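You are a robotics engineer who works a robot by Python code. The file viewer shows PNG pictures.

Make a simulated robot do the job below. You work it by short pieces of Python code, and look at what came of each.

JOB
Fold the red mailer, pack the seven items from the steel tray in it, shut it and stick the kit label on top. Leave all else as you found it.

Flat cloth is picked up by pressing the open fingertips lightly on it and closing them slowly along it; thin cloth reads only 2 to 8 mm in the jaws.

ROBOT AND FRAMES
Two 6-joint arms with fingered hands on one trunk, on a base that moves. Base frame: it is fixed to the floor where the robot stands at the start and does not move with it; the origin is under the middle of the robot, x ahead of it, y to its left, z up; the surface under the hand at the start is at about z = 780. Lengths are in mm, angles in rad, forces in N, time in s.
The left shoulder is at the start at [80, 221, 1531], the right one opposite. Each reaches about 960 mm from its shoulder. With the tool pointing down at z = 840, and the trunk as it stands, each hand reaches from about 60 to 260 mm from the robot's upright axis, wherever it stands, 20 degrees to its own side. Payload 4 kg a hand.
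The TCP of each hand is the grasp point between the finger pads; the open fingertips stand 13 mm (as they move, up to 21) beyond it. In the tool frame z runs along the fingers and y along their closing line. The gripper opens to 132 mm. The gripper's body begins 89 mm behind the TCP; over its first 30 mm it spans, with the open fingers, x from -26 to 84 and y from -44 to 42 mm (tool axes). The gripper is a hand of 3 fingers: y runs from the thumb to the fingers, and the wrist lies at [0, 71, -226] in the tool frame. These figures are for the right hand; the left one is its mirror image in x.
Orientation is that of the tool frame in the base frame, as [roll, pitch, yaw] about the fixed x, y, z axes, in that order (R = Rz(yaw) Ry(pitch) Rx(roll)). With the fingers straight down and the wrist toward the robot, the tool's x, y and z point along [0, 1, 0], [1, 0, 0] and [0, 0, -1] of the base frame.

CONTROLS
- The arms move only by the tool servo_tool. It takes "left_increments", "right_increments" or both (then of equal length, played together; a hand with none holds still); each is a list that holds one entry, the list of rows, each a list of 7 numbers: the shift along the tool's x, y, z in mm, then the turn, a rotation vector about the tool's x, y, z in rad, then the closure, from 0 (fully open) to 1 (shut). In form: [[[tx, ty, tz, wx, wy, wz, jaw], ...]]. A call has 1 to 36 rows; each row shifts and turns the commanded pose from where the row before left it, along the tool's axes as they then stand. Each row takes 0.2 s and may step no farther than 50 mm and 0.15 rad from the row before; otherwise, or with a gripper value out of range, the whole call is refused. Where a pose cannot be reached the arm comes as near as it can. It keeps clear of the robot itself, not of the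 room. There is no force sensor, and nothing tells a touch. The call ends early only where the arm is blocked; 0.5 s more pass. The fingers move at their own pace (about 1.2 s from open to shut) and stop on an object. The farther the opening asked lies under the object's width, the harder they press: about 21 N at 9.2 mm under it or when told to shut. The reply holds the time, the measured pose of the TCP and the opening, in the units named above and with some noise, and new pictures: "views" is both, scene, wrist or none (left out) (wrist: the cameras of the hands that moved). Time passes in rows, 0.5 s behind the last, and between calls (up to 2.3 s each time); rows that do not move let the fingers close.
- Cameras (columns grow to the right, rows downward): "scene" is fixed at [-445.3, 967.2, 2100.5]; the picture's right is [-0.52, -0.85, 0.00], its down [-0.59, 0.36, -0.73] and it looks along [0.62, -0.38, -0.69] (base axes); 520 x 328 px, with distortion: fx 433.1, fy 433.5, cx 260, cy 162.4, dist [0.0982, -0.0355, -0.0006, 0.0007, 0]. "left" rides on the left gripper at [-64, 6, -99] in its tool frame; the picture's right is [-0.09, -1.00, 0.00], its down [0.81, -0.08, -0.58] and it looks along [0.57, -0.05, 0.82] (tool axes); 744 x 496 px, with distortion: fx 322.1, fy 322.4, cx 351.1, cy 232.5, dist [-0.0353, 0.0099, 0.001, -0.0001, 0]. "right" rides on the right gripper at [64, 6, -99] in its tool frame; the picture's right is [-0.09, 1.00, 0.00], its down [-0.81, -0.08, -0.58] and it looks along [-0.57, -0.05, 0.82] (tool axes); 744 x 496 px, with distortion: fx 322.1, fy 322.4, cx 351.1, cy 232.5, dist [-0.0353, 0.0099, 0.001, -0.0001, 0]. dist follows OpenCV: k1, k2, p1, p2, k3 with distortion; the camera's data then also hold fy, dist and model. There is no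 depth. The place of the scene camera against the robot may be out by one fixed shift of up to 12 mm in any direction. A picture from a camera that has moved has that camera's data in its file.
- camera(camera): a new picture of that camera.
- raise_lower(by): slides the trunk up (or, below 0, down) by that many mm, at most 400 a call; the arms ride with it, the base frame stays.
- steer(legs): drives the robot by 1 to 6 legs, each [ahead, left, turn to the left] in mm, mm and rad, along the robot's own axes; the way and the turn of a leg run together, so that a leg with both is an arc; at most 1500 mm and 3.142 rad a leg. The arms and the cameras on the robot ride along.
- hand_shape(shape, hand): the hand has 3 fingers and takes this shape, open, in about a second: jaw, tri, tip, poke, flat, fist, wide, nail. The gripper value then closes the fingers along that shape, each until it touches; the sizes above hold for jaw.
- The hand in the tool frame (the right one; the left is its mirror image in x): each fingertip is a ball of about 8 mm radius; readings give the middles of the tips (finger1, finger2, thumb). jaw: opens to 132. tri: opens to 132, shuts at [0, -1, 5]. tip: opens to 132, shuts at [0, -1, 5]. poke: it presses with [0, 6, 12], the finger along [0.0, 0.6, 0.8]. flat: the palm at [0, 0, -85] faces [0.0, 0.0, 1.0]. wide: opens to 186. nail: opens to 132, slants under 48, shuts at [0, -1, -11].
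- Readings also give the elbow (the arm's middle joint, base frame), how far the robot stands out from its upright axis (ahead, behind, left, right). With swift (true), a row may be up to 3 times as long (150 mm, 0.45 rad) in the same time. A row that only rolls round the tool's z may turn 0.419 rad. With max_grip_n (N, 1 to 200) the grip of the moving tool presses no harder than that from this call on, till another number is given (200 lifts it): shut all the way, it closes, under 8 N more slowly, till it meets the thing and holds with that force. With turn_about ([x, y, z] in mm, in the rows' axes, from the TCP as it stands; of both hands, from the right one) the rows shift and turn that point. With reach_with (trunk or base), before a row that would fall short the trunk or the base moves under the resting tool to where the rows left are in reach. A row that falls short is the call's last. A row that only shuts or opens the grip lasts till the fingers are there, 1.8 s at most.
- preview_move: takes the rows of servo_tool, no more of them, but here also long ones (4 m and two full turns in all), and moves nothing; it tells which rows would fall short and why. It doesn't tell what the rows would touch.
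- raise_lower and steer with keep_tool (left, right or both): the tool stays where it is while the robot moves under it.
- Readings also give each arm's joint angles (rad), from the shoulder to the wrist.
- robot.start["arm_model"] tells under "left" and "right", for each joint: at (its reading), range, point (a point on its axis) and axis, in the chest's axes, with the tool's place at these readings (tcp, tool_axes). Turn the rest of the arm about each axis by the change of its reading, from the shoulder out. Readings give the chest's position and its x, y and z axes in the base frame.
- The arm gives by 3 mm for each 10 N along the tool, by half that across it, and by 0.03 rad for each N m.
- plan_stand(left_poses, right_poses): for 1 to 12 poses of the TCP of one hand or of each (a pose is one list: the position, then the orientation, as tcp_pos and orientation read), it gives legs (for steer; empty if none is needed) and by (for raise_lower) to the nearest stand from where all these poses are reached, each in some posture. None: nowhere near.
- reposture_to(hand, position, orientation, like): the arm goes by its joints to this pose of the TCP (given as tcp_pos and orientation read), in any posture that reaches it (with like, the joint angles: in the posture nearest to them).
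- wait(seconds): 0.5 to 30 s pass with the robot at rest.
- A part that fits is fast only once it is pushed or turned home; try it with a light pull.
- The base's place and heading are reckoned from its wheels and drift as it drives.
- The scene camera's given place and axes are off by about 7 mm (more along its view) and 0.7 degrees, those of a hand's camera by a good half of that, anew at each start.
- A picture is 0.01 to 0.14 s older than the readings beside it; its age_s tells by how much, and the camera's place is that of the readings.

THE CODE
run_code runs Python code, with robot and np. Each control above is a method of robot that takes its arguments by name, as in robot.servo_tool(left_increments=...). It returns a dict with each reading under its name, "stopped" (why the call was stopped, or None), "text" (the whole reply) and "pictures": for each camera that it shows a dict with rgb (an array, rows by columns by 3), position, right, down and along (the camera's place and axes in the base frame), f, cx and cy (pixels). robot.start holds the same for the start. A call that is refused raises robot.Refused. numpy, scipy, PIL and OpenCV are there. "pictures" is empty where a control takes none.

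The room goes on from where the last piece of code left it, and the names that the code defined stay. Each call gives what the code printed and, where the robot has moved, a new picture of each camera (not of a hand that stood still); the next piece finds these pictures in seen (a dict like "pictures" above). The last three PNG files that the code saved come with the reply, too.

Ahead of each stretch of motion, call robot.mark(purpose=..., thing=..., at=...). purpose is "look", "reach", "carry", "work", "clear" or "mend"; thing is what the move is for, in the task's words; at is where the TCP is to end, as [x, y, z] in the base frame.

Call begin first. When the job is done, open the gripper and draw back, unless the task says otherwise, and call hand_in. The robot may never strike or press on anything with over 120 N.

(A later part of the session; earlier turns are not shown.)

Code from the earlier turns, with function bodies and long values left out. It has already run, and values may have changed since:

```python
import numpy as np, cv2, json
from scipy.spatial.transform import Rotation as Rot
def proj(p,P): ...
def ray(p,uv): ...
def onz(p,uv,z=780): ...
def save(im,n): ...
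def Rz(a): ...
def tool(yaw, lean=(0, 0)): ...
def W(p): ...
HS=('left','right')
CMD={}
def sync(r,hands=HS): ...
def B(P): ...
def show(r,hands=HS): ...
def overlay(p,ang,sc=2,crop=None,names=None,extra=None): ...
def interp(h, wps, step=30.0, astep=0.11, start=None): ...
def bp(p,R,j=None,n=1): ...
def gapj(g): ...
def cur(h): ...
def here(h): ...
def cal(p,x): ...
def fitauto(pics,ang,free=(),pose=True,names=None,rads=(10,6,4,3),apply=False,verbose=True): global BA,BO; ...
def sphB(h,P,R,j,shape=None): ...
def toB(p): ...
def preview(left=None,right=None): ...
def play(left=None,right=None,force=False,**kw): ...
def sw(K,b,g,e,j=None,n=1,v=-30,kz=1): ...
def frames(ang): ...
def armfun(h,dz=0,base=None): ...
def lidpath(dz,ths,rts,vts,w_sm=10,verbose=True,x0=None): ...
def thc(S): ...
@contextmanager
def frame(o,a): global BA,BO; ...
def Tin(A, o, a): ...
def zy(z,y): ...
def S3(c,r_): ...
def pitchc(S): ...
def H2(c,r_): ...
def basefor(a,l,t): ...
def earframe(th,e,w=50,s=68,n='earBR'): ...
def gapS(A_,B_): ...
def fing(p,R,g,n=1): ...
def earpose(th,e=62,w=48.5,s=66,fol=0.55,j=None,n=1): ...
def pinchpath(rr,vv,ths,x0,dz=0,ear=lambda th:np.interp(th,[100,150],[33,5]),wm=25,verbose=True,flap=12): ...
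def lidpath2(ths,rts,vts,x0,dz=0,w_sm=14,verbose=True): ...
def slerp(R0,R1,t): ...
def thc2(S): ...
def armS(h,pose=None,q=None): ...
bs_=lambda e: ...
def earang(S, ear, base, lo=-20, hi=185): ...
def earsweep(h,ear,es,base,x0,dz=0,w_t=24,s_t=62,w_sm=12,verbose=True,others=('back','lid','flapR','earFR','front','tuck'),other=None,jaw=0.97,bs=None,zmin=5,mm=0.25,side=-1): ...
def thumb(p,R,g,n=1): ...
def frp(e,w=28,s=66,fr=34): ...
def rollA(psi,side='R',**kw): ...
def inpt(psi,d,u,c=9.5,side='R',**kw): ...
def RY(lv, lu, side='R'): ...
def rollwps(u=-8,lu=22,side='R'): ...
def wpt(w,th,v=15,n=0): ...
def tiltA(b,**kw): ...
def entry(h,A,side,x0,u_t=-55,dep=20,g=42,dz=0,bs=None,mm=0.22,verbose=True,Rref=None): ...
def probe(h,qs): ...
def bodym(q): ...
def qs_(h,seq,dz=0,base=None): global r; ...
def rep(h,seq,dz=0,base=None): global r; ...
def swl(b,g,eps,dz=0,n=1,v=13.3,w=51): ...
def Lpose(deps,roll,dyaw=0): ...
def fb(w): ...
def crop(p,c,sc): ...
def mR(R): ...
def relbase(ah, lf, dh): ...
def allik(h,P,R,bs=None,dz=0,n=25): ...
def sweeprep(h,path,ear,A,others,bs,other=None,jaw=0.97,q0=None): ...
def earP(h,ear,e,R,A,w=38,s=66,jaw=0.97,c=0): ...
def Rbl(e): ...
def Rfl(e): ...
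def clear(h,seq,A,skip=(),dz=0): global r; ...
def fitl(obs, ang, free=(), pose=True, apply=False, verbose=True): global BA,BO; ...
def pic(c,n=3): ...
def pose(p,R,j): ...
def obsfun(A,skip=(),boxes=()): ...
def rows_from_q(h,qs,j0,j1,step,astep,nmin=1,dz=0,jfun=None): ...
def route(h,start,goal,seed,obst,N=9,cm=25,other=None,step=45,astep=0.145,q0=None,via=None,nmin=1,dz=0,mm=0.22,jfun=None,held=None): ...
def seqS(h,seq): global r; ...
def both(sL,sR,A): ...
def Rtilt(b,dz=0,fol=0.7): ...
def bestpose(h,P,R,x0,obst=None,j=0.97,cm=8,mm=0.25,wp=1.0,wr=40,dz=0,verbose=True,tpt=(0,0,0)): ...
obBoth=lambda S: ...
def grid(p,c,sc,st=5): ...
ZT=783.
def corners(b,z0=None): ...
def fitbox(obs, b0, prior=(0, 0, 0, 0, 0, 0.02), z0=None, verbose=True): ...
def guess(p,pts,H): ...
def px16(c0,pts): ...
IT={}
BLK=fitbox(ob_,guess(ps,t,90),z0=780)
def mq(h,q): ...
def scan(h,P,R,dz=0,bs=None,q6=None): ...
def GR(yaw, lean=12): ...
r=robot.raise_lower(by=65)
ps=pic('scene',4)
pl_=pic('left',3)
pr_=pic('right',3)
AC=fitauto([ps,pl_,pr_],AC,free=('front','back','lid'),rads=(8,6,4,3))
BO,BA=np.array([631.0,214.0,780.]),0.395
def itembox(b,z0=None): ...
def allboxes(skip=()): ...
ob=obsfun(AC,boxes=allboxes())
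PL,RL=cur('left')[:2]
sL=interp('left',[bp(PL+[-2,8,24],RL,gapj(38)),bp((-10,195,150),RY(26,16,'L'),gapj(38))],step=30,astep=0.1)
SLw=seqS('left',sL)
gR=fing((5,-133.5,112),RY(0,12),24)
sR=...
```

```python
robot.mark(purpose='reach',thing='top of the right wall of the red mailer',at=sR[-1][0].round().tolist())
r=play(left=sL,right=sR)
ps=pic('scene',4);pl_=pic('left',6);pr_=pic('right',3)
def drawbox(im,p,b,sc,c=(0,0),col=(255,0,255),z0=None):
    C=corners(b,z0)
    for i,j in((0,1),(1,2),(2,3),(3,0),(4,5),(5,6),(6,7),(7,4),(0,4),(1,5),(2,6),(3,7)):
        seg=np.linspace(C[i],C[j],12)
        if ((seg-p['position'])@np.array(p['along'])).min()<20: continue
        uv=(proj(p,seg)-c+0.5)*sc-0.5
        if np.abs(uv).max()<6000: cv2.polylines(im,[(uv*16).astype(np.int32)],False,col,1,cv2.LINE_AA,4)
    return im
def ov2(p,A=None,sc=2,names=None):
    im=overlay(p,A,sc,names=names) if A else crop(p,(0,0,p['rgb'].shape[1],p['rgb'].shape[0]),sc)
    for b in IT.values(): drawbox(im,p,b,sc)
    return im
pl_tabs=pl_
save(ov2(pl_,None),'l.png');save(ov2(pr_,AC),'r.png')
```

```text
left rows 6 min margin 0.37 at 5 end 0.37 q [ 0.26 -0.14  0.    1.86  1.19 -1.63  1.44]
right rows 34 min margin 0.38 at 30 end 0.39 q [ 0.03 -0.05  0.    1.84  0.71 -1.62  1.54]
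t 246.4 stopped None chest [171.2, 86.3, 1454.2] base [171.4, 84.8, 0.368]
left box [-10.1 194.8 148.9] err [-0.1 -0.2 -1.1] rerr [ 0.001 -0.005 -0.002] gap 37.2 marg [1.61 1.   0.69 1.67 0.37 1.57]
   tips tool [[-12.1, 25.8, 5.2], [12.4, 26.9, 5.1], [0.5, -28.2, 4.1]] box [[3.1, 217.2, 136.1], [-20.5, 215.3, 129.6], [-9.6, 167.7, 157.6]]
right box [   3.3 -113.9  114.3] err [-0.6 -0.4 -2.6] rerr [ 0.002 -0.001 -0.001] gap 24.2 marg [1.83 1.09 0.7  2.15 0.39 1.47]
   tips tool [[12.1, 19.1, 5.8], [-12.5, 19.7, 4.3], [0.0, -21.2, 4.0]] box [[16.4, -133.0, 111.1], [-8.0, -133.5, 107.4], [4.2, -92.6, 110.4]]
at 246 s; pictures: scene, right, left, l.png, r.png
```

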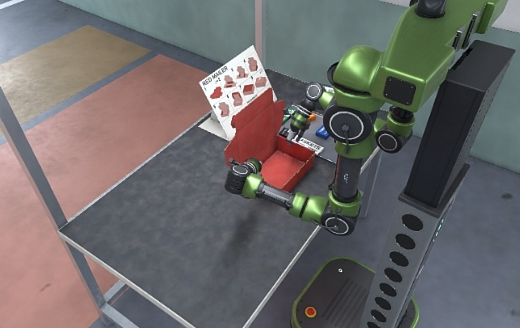

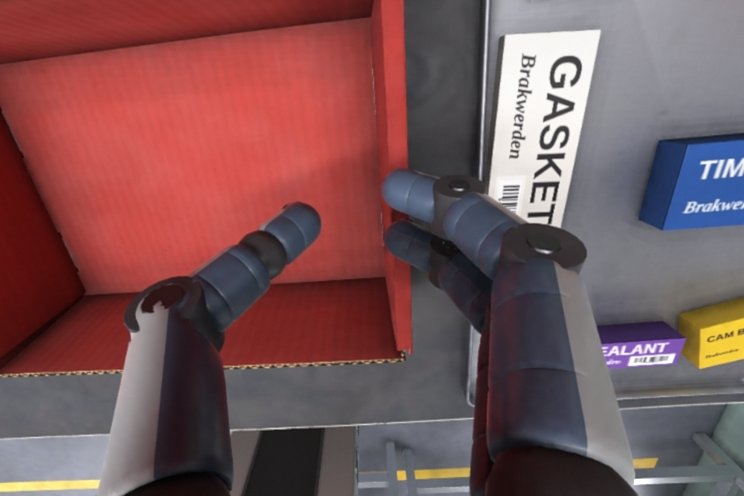

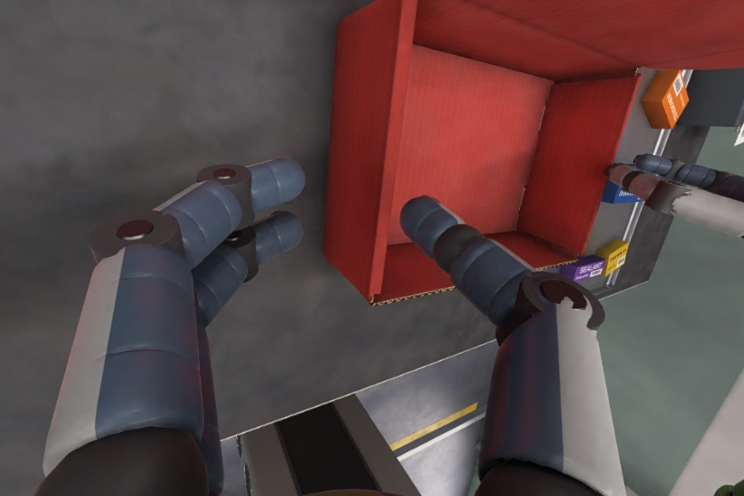

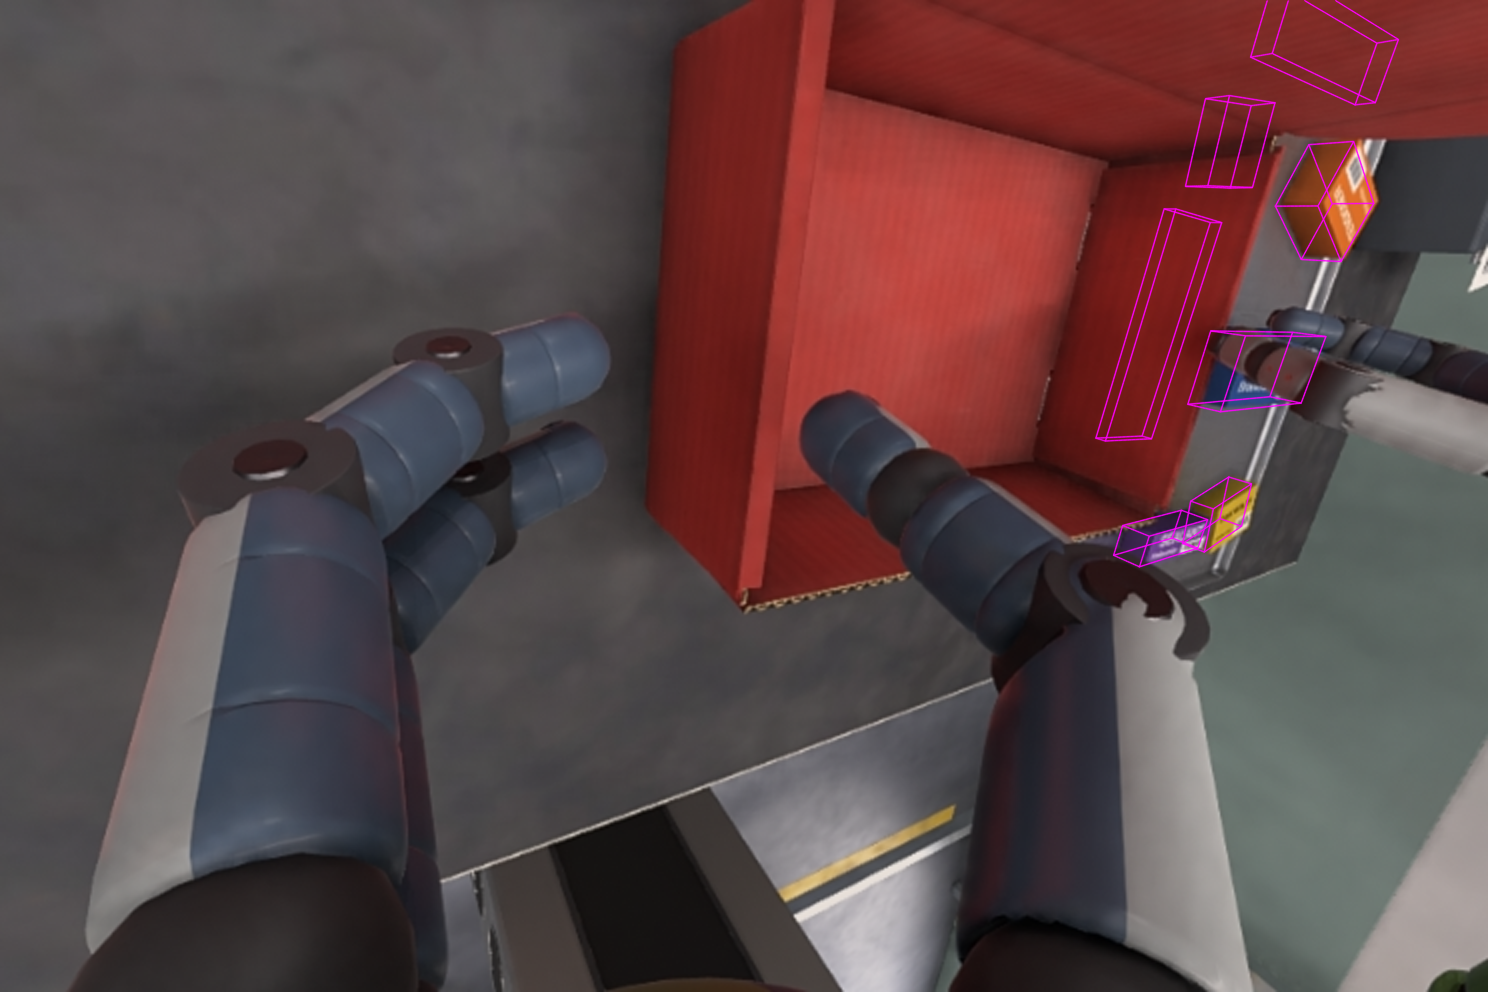

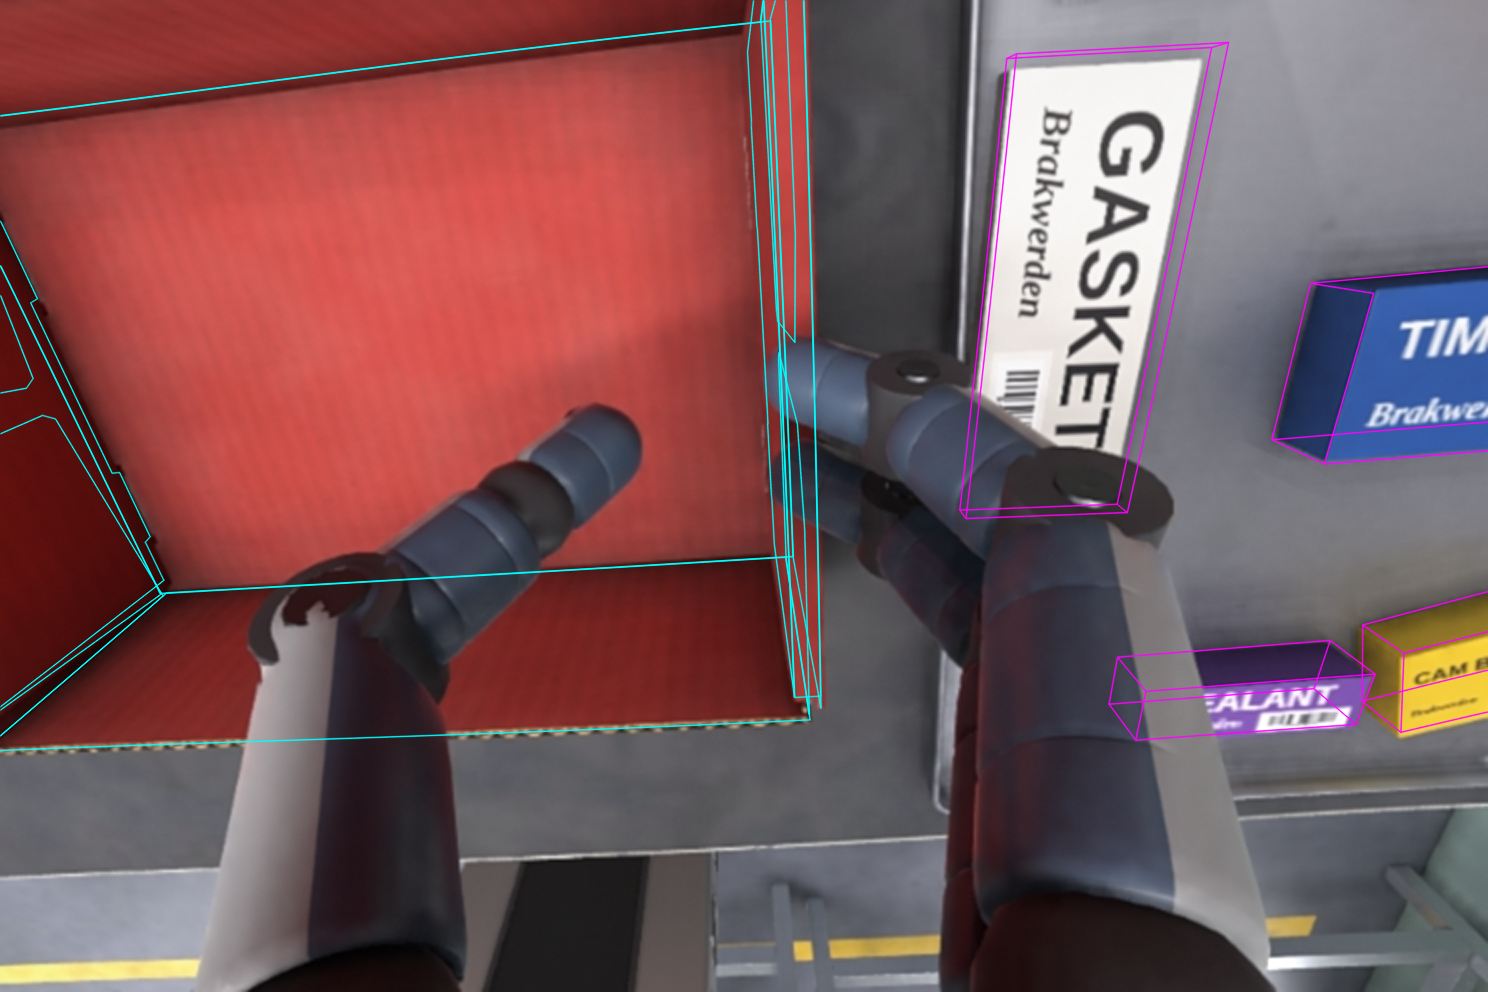

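```python
r=robot.wait(seconds=0.5);show(r);sync(r)
pr_top=pr_
sR=interp('right',[fing((4,-133.5,97),RY(0,4),24,2),fing((4,-133.5,86.5),RY(0,3),24,2)]);rep('right',sR)
robot.mark(purpose='work',thing='top of the right wall of the red mailer',at=sR[-1][0].round().tolist())
r=play(right=sR)
pl_=pic('left',6);pr_=pic('right',3)
save(np.hstack([crop(pl_tabs,(505,85,565,225),7),crop(pl_,(505,85,565,225),7)]),'l.png');save(ov2(pr_,None),'r.png')
```

```text
t 246.9 stopped None chest [171.2, 86.3, 1454.2] base [171.4, 84.8, 0.368]
left box [-10.  194.8 148.8] err [ 0.  -0.2 -1.2] rerr [ 0.001 -0.005 -0.002] gap 37.2 marg [1.61 1.   0.69 1.67 0.37 1.57]
   tips tool [[-12.1, 25.8, 5.2], [12.4, 26.9, 5.1], [0.5, -28.2, 4.1]] box [[3.2, 217.3, 136.0], [-20.4, 215.4, 129.5], [-9.4, 167.7, 157.5]]
right box [   3.3 -113.6  114. ] err [-0.6 -0.1 -2.9] rerr [ 0.001 -0.004 -0.001] gap 24.2 marg [1.84 1.09 0.7  2.15 0.39 1.47]
   tips tool [[12.1, 19.1, 5.8], [-12.5, 19.7, 4.3], [0.0, -21.2, 4.0]] box [[16.4, -132.7, 110.9], [-8.0, -133.3, 107.2], [4.2, -92.4, 110.1]]
right 4 rows; margin 0.31 (row 1, joint 4) body 1.02 (row 0) low 73
right rows 4 min margin 0.31 at 1 end 0.32 q [ 0.03  0.04  0.    1.68  0.7  -1.68  1.6 ]
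t 248.1 stopped None chest [170.4, 86.7, 1454.1] base [171.4, 84.8, 0.368]
right box [   6.2 -115.1  100.4] err [ 2.4 -1.6  8.9] rerr [-0.006 -0.001 -0.001] gap 25.1 marg [1.84 1.19 0.85 2.16 0.3  1.39]
   tips tool [[12.1, 19.1, 5.8], [-12.4, 19.0, 4.1], [0.0, -21.2, 4.0]] box [[18.5, -134.3, 95.3], [-6.0, -134.2, 95.8], [6.4, -94.0, 96.3]]
at 248 s; pictures: scene, right, l.png, r.png
```

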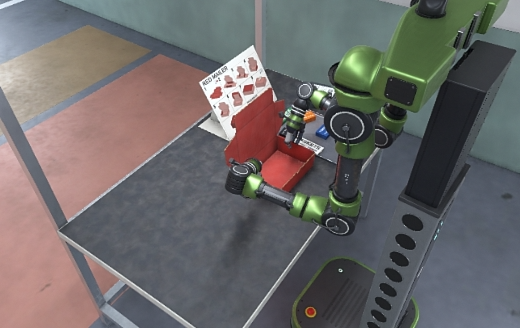

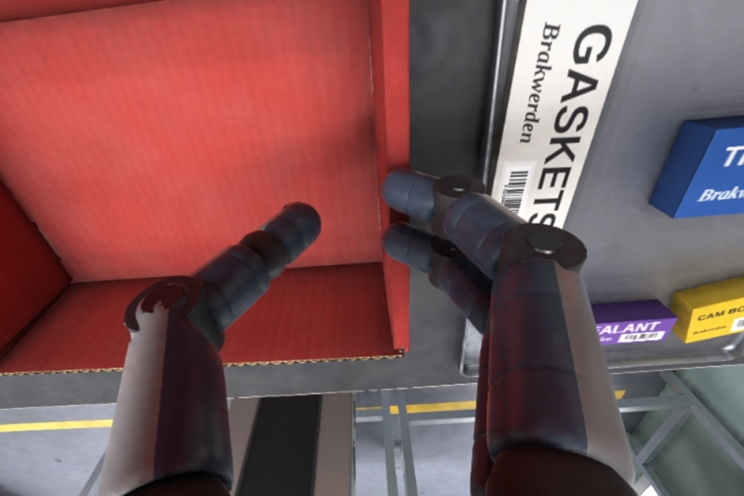

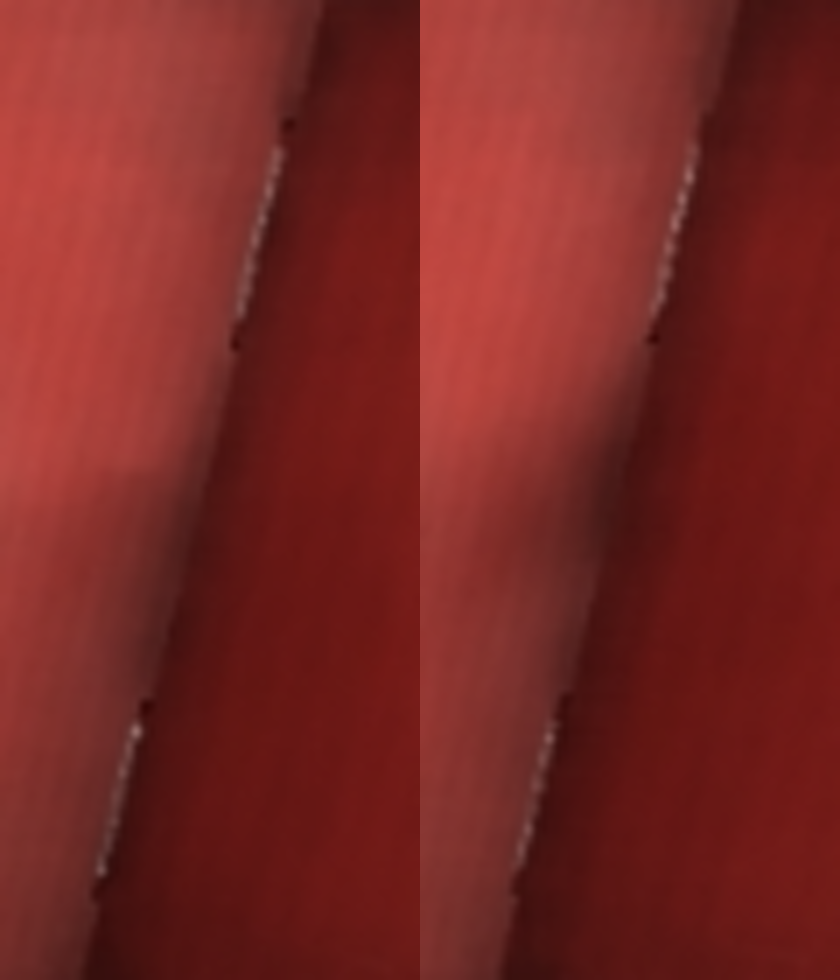

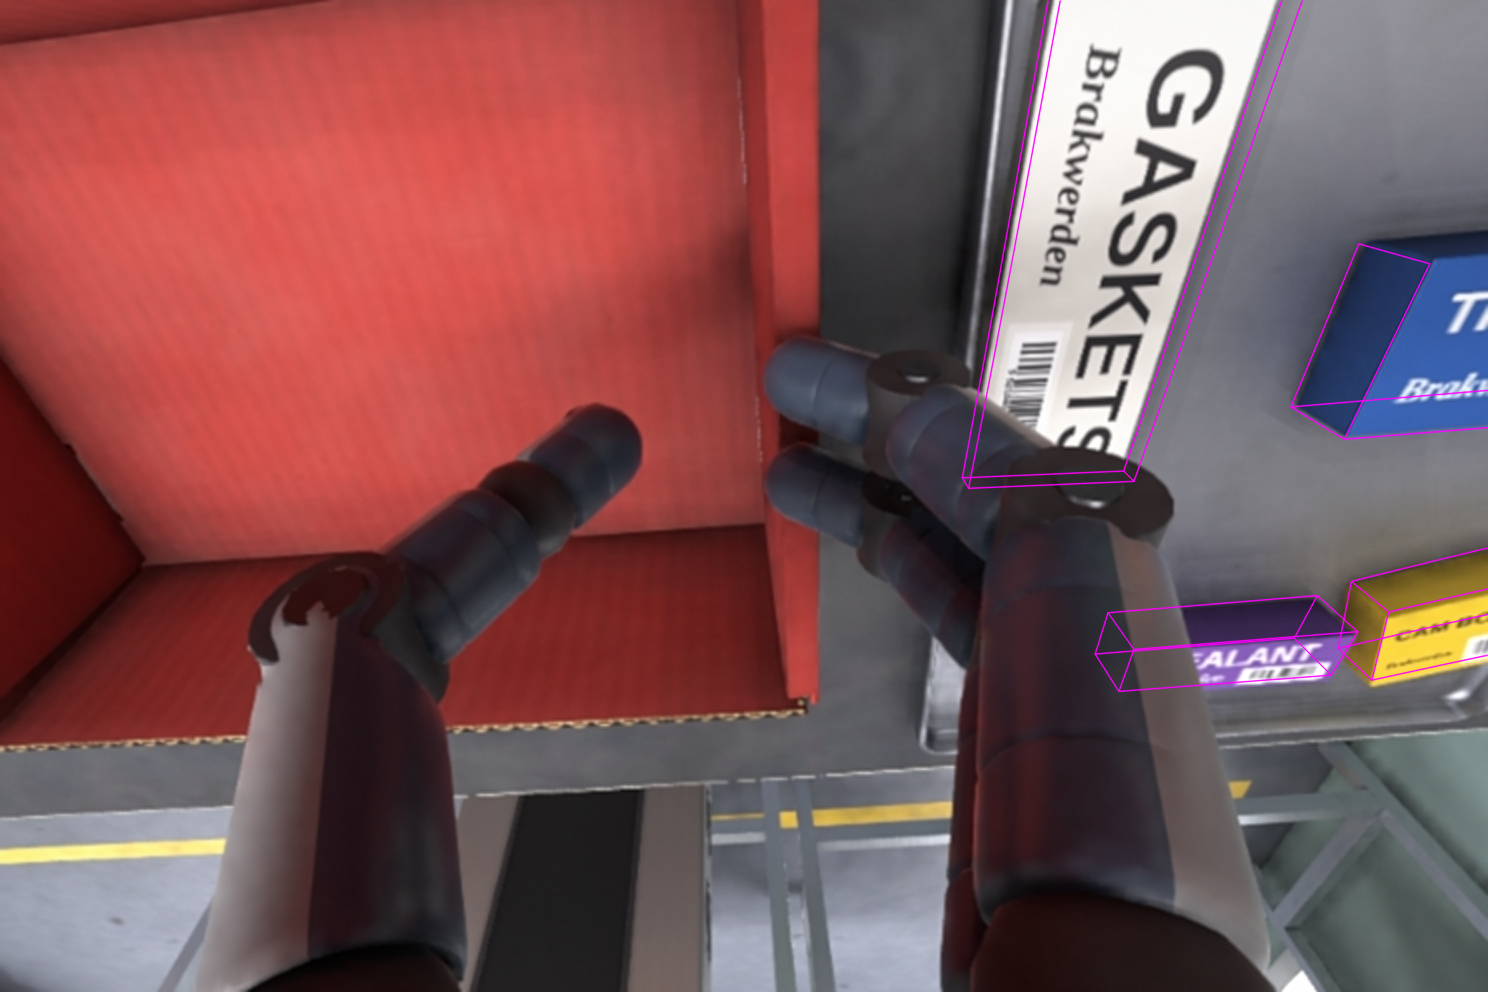

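```python
pr8=pic('right',12);pl8=pic('left',12)
def enh(im,g=0.6): return (255*(im/255.)**g).astype(np.uint8)
a=enh(crop(pr8,(0,170,90,300),7));b=enh(crop(pr8,(345,10,435,140),7));c=enh(crop(pl8,(495,90,585,220),7))
save(np.hstack([a,b,c]),'r.png')
# side views of the wall tops for height
save(np.hstack([crop(pl8,(330,0,430,160),6),crop(pl8,(330,160,430,320),6)]),'l.png')
```

```text
at 248 s; pictures: r.png, l.png
```

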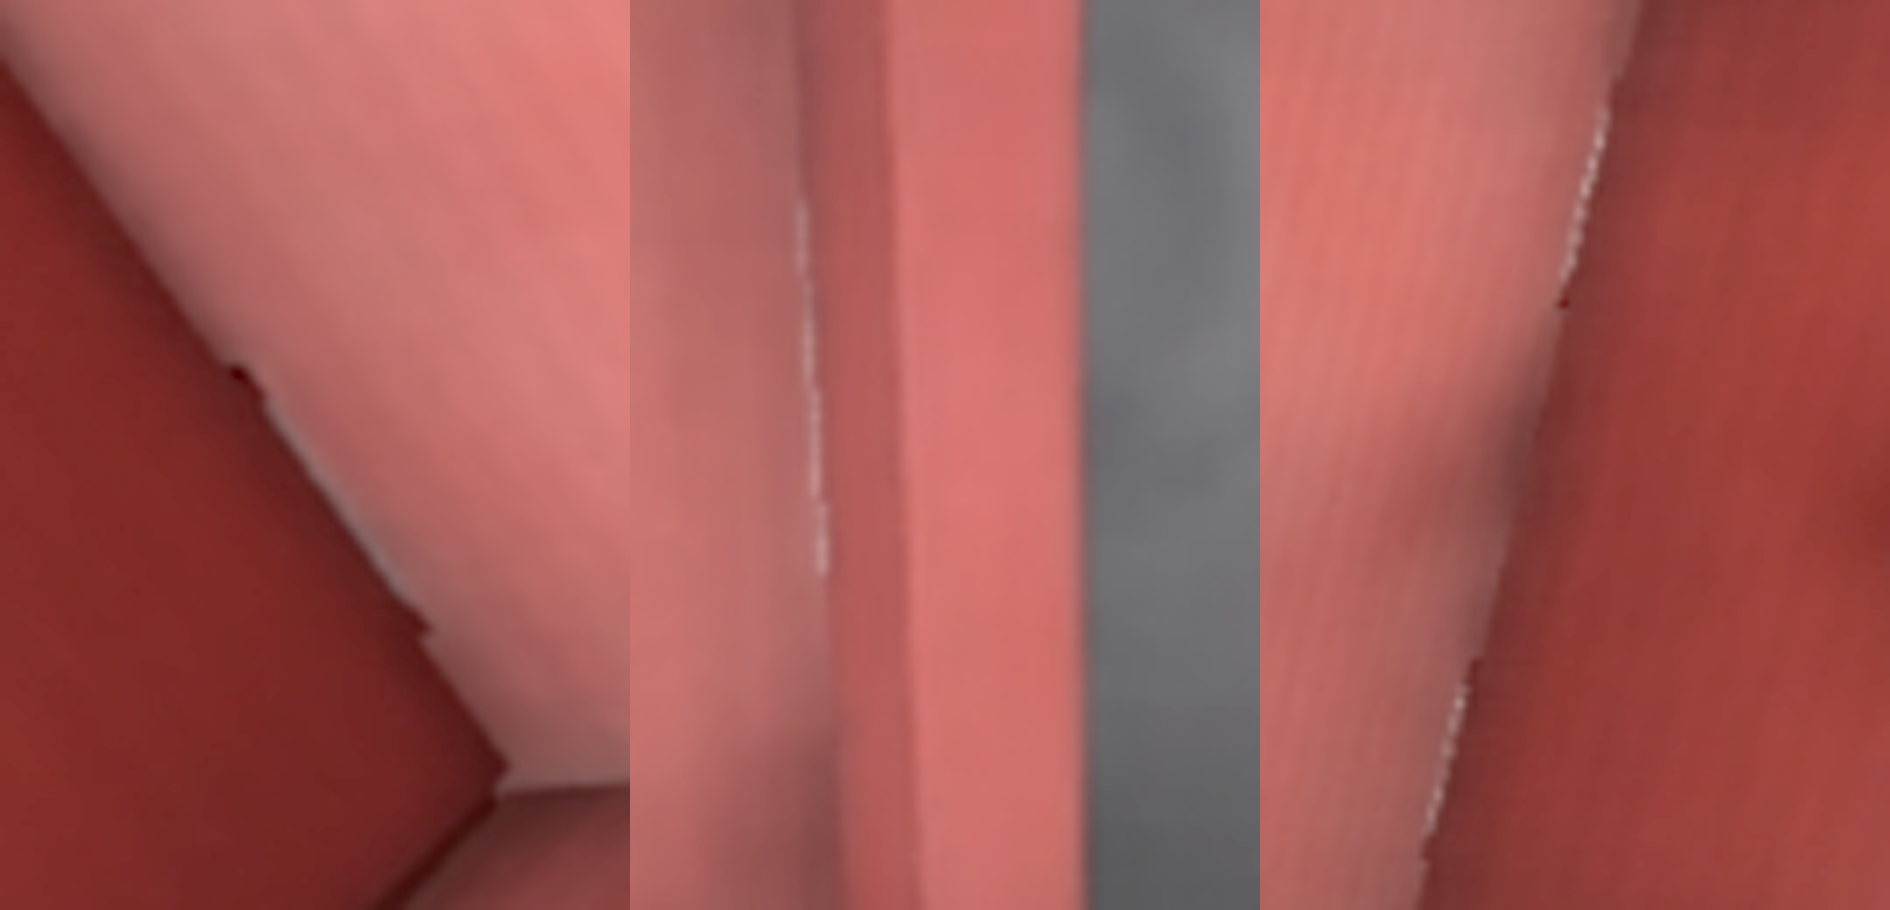

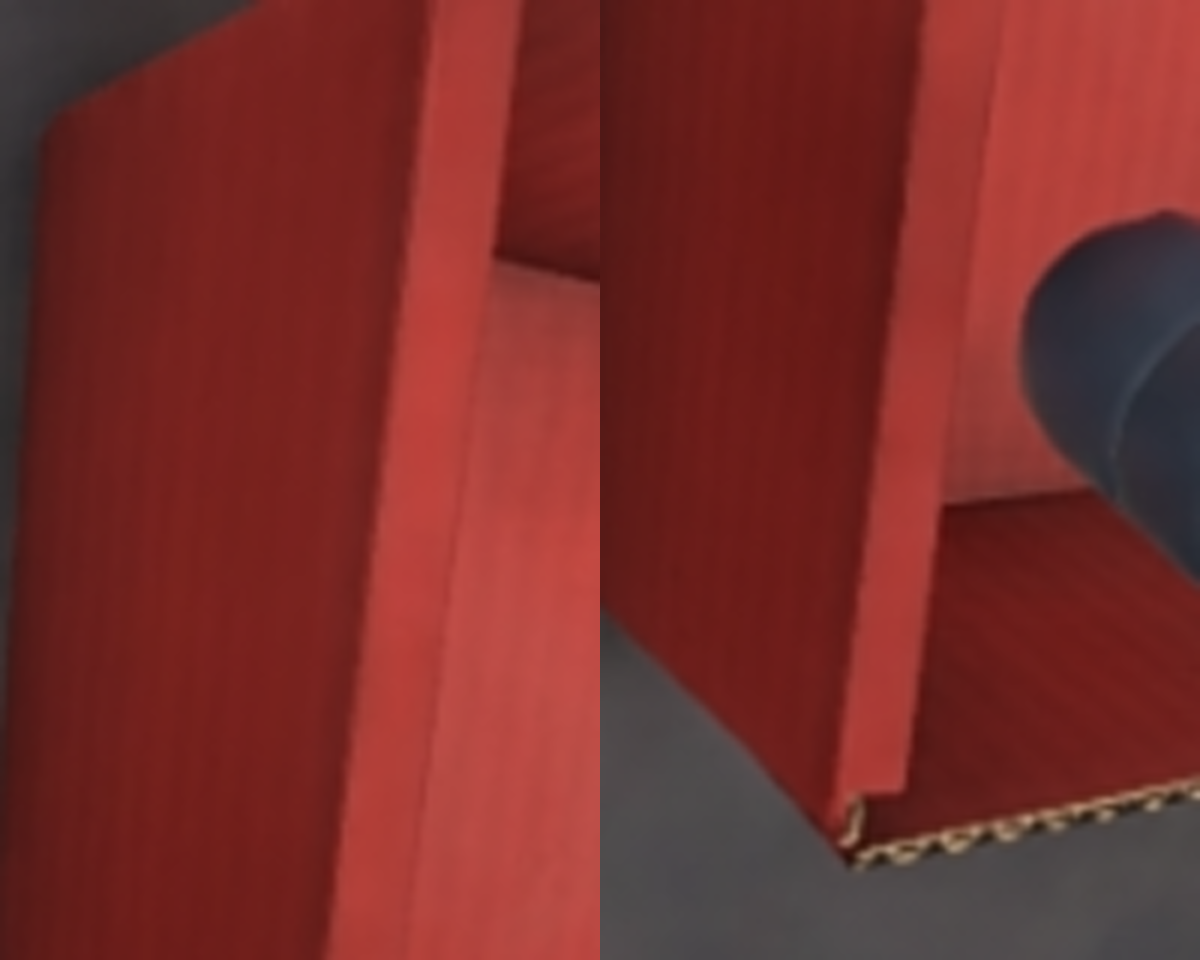

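```python
save(grid(pr_top,(455,0,615,200),7,10),'r.png');save(grid(pr8,(445,0,645,200),6,10),'l.png')
save(np.hstack([grid(pr8,(440,290,560,400),7,10),grid(pr_top,(440,320,560,430),7,10)]),'s.png')
```

```text
at 248 s; pictures: r.png, l.png, s.png
```

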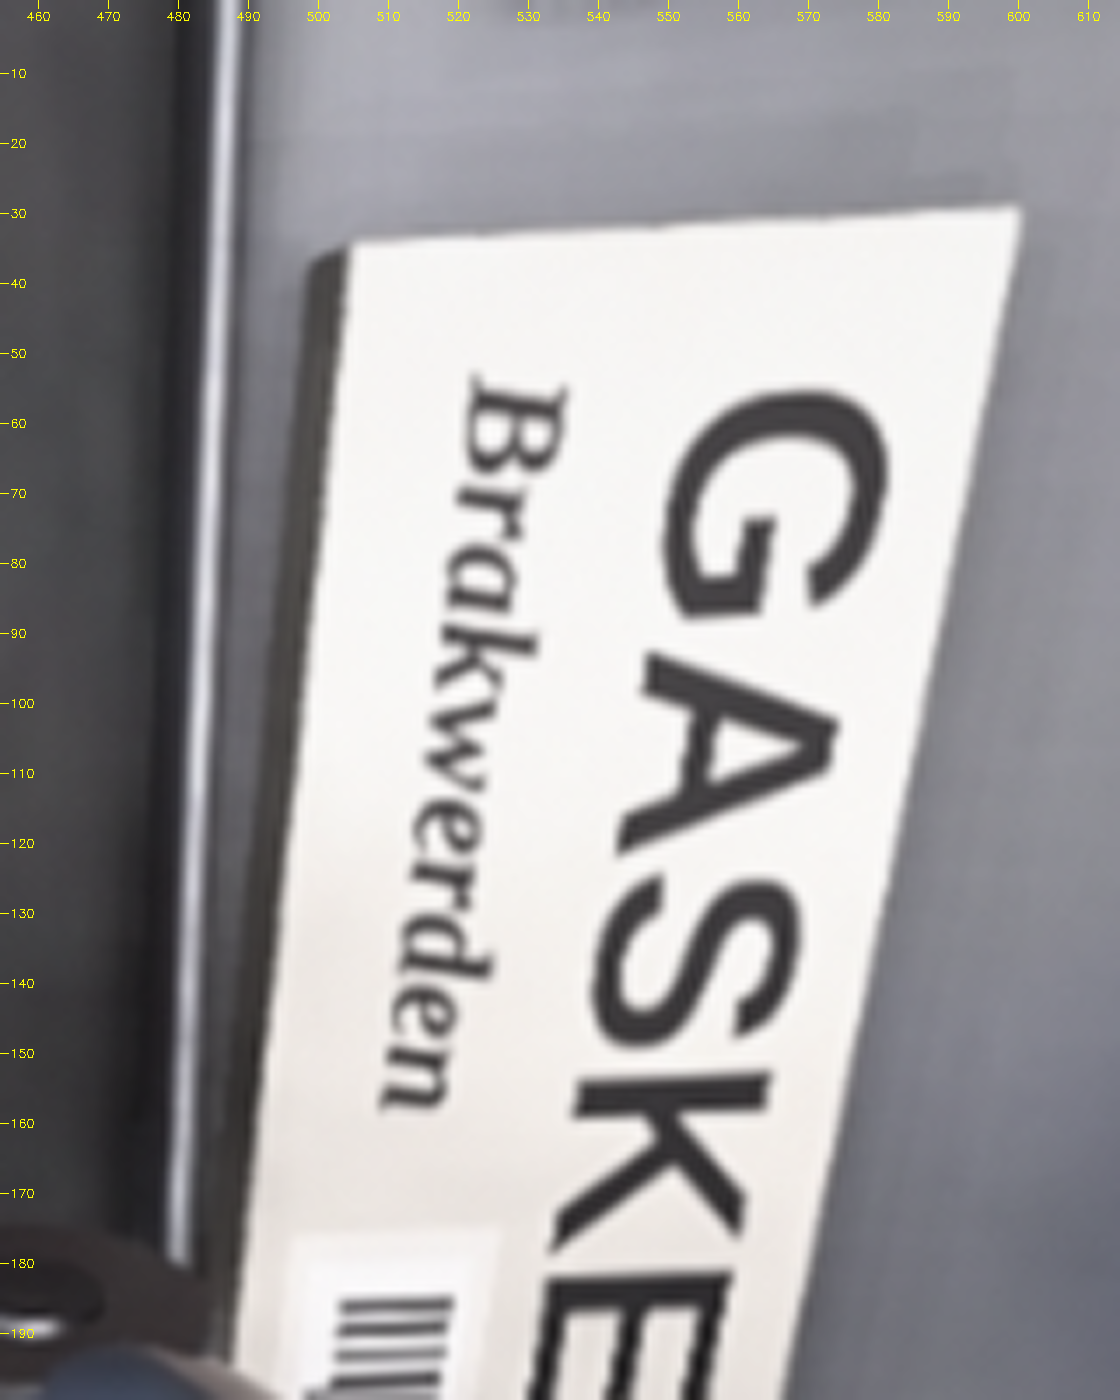

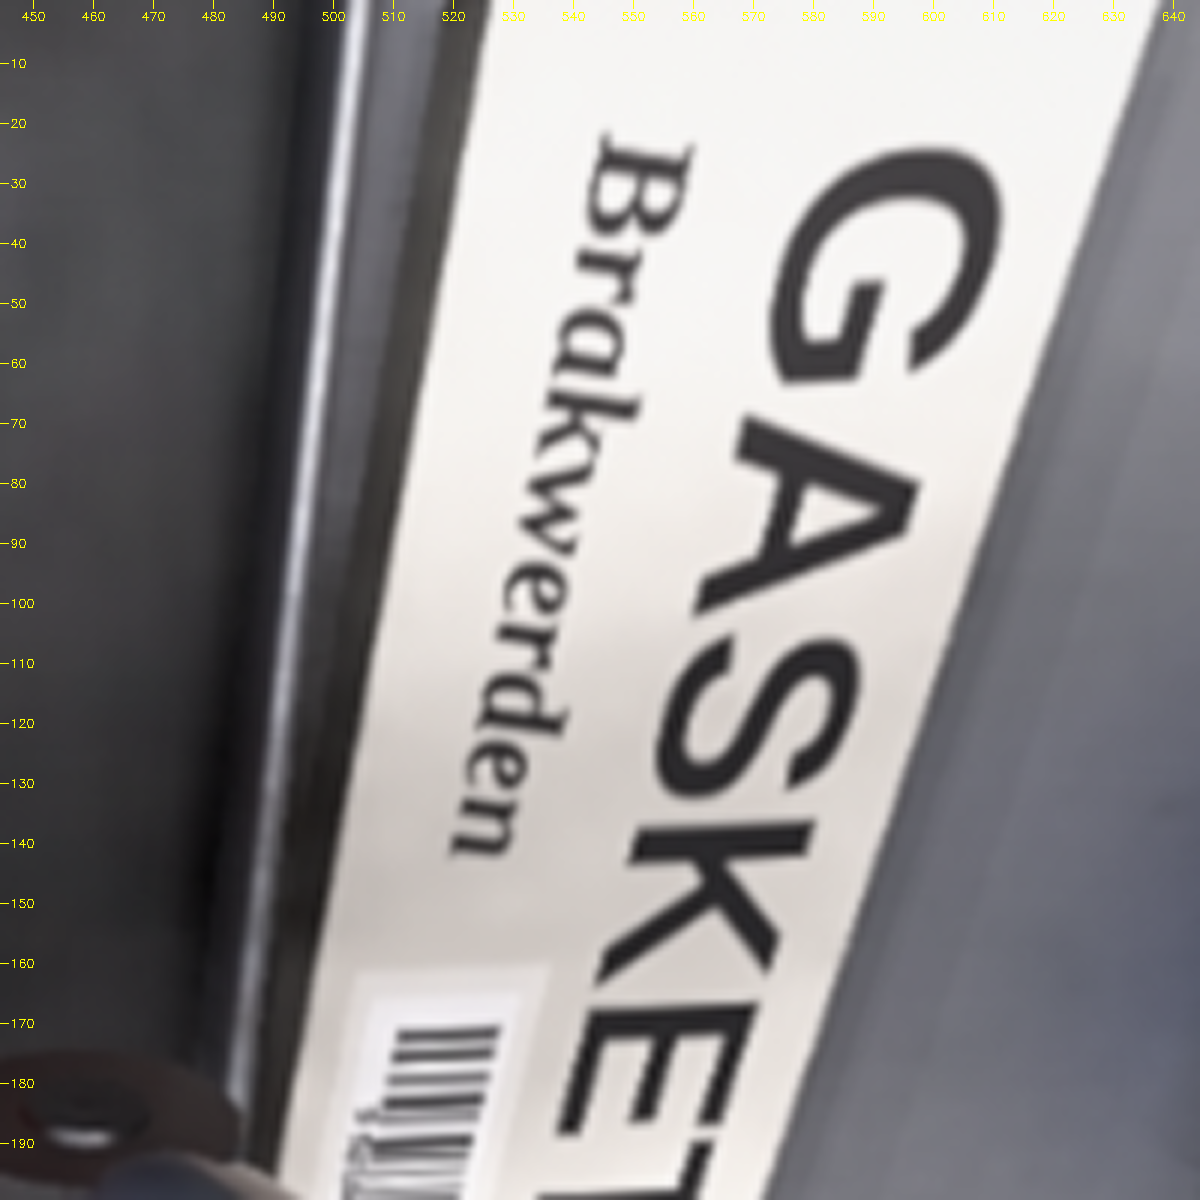

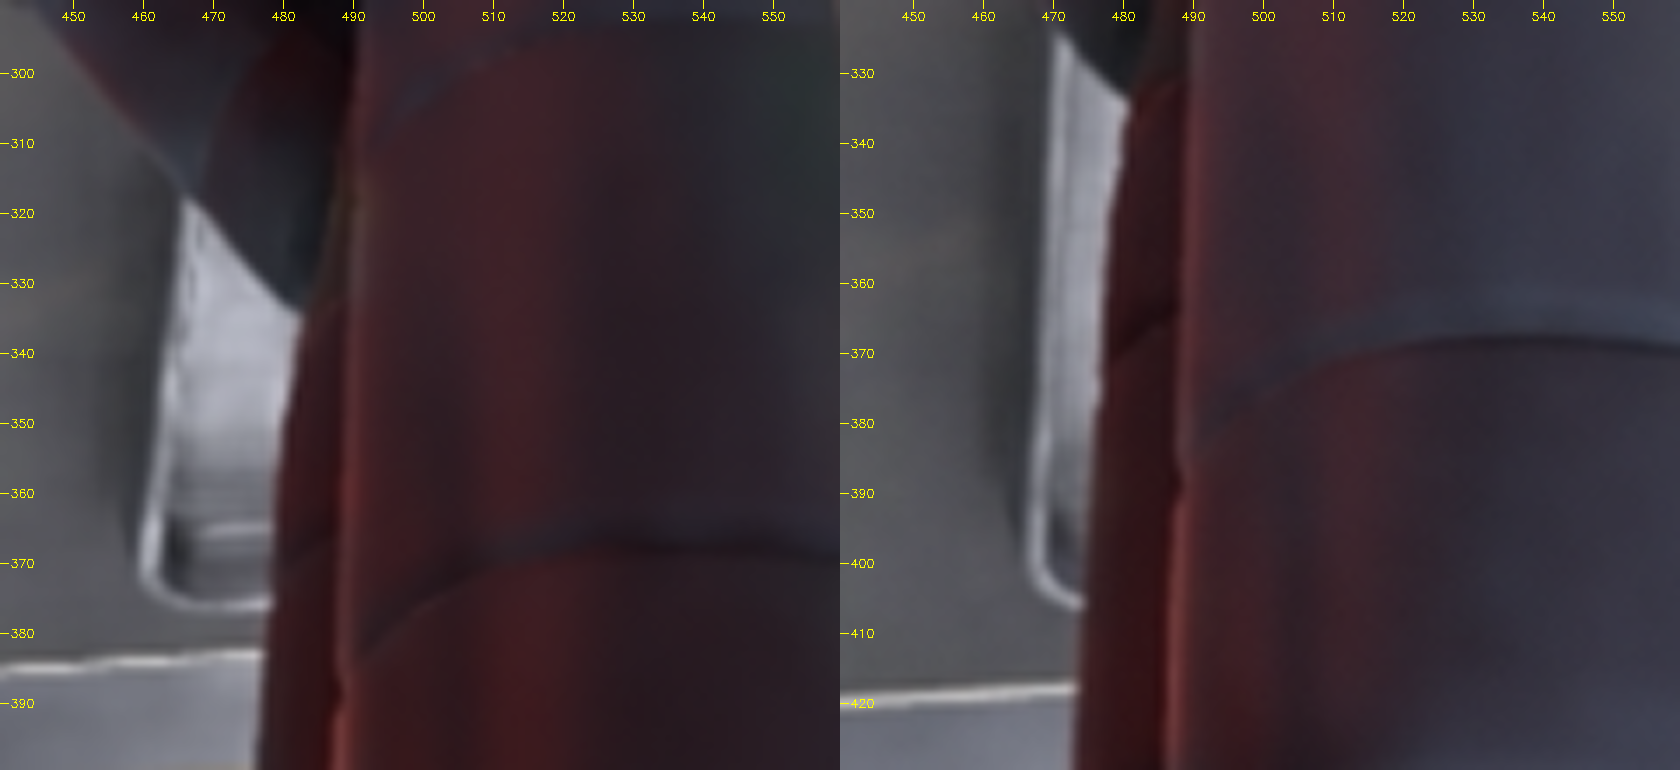

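```python
def plane(p,a,b):
    n=np.cross(np.ravel(ray(p,np.array(a,float))),np.ravel(ray(p,np.array(b,float))));n/=np.linalg.norm(n);return n,n@np.array(p['position'])
def lineat(pls,u):
    A=np.array([n for n,d in pls]+[Rz(BA)[:,0]]);d=np.array([d for n,d in pls]+[Rz(BA)[:,0]@BO+u]);return B(np.linalg.lstsq(A,d,rcond=None)[0])
sa,sb=px16((265,78),[(430,1048)])[0],px16((325,120),[(370,775)])[0]
rim=[plane(pr_top,(487,0),(479.5,180)),plane(pr8,(504,0),(484,180)),plane(ps,sa,sb)]
for u in (-75,0,75): print('rim',lineat(rim,u).round(1))
top=[plane(pr_top,(504.5,34.3),(488,190)),plane(pr8,(526,0),(490.7,195)),plane(ps,*px16((265,78),[(392,1005),(840,1232)]))]
for u in (-75,0,75): print('gask left top',lineat(top,u).round(1))
top=[plane(pr_top,(600.5,29),(566,199)),plane(pr8,(637.5,0),(571,199)),plane(ps,*px16((265,78),[(505,900),(952,1108)]))]
for u in (-75,0,75): print('gask right top',lineat(top,u).round(1))
for z in (787,789,791,793):
    a=B(np.ravel(onz(pr_top,np.array([504.5,34.3]),z)));b=B(np.ravel(onz(pr_top,np.array([600.5,29]),z)))
    zz=np.arange(775,795,0.1);c=[B(np.ravel(onz(pr_top,np.array([498.5,37.]),z2)))[1] for z2 in zz]
    print(z,a.round(1),b.round(1),'bottom z %.1f'%zz[np.abs(np.array(c)-a[1]).argmin()])
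```

```text
rim [ -75.  -197.1   16.3]
rim [  -0.  -195.8   16.5]
rim [  75.  -194.5   16.8]
gask left top [ -75.  -203.1    9.8]
gask left top [  -0.  -204.5   12.5]
gask left top [  75.  -205.9   15.2]
gask right top [ -75.  -243.9   31.5]
gask right top [   0.  -248.    29.4]
gask right top [  75.  -252.1   27.2]
787 [  73.2 -209.4    7. ] [  71.6 -265.6    7. ] bottom z 777.9
789 [  73.  -208.6    9. ] [  71.3 -264.3    9. ] bottom z 780.0
791 [  72.8 -207.8   11. ] [  71.1 -263.    11. ] bottom z 782.1
793 [  72.5 -207.    13. ] [  70.9 -261.7   13. ] bottom z 784.1
at 248 s; pictures: none, as the robot has not moved
```

```python
def setit(n,u,v,yaw,L,Wd,H,z0=None):
    p=W([u,v,0]);IT[n]=np.array([p[0],p[1],BA+np.radians(yaw),L,Wd,H]+([780+z0] if z0 is not None else []))
ZT=782.5
setit('gask',-2,-233.5,-1.3,148,55,9)
G0=GR(-91,0)
wa=[fing((3,-137,108),RY(0,5),28),thumb((0,-160,104),GR(-90,6),40),thumb((-2,-203,78),GR(-91,3),44),thumb((-2,-213,40),G0,44),thumb((-2,-213,24),G0,44),thumb((-2,-213,17),G0,44)]
wb=[thumb((-2,-235,17),G0,44,3),thumb((-2,-234,24),G0,44),bp((-2,-255.5,28),G0,gapj(66),2)]
sa_=interp('right',wa,step=36);sb_=interp('right',wb,start=sa_[-1]);rep('right',sa_+sb_)
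ob=obsfun(AC,boxes=allboxes(('gask',)))
print([int(obsfun(AC,boxes=allboxes(('gask',)))(sphB('right',*toB(p),'jaw')).min()) for p in sa_+sb_]);print([c[0] for c in clear('right',sa_+sb_,AC)])
```

```text
right 16 rows; margin 0.17 (row 5, joint 4) body 0.54 (row 5) low 0
[7, 13, 4, 14, 30, 45, 42, 23, 7, 0, 0, 0, 0, 7, 6, 6]
[7, 13, 4, 14, 30, 45, 44, 45, 47, 47, 54, 61, 68, 65, 61, 57]
at 248 s; pictures: none, as the robot has not moved
```

```python
robot.mark(purpose='reach',thing='gaskets',at=sa_[-1][0].round().tolist())
r=play(right=sa_)
robot.mark(purpose='work',thing='gaskets',at=sb_[-1][0].round().tolist())
r=play(right=sb_)
pr_=pic('right',3);setit('gask',-2,-255.5,-1.3,148,55,9)
save(ov2(pr_,None),'r.png')
```

```text
right rows 10 min margin 0.17 at 5 end 0.27 q [ 0.33  0.14  0.    1.36  0.66 -1.73  1.26]
t 250.6 stopped None chest [170.9, 87.2, 1454.0] base [171.3, 84.8, 0.368]
right box [  -2.  -244.2   29. ] err [ 0.5 -0.7  8. ] rerr [0.005 0.01  0.003] gap 43.9 marg [1.53 1.28 1.17 2.2  0.25 1.73]
   tips tool [[12.1, 29.9, 4.6], [-11.5, 29.6, 4.7], [0.6, -31.0, 3.0]] box [[9.6, -274.2, 24.1], [-14.0, -273.6, 24.1], [-1.0, -213.2, 26.3]]
right rows 6 min margin 0.23 at 3 end 0.24 q [ 0.36  0.15  0.    1.37  0.66 -1.76  1.25]
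t 252.3 stopped None chest [171.0, 86.8, 1454.3] base [171.4, 84.8, 0.368]
right box [  -0.8 -255.3   29.4] err [1.2 0.2 1.4] rerr [-0.004  0.007  0.001] gap 64.7 marg [1.51 1.29 1.17 2.21 0.23 1.74]
   tips tool [[12.2, 41.2, 5.5], [-11.9, 40.7, 5.1], [-0.2, -41.9, 4.6]] box [[10.7, -296.7, 23.8], [-13.4, -295.9, 24.4], [-0.4, -213.5, 24.8]]
at 252 s; pictures: scene, right, r.png
```

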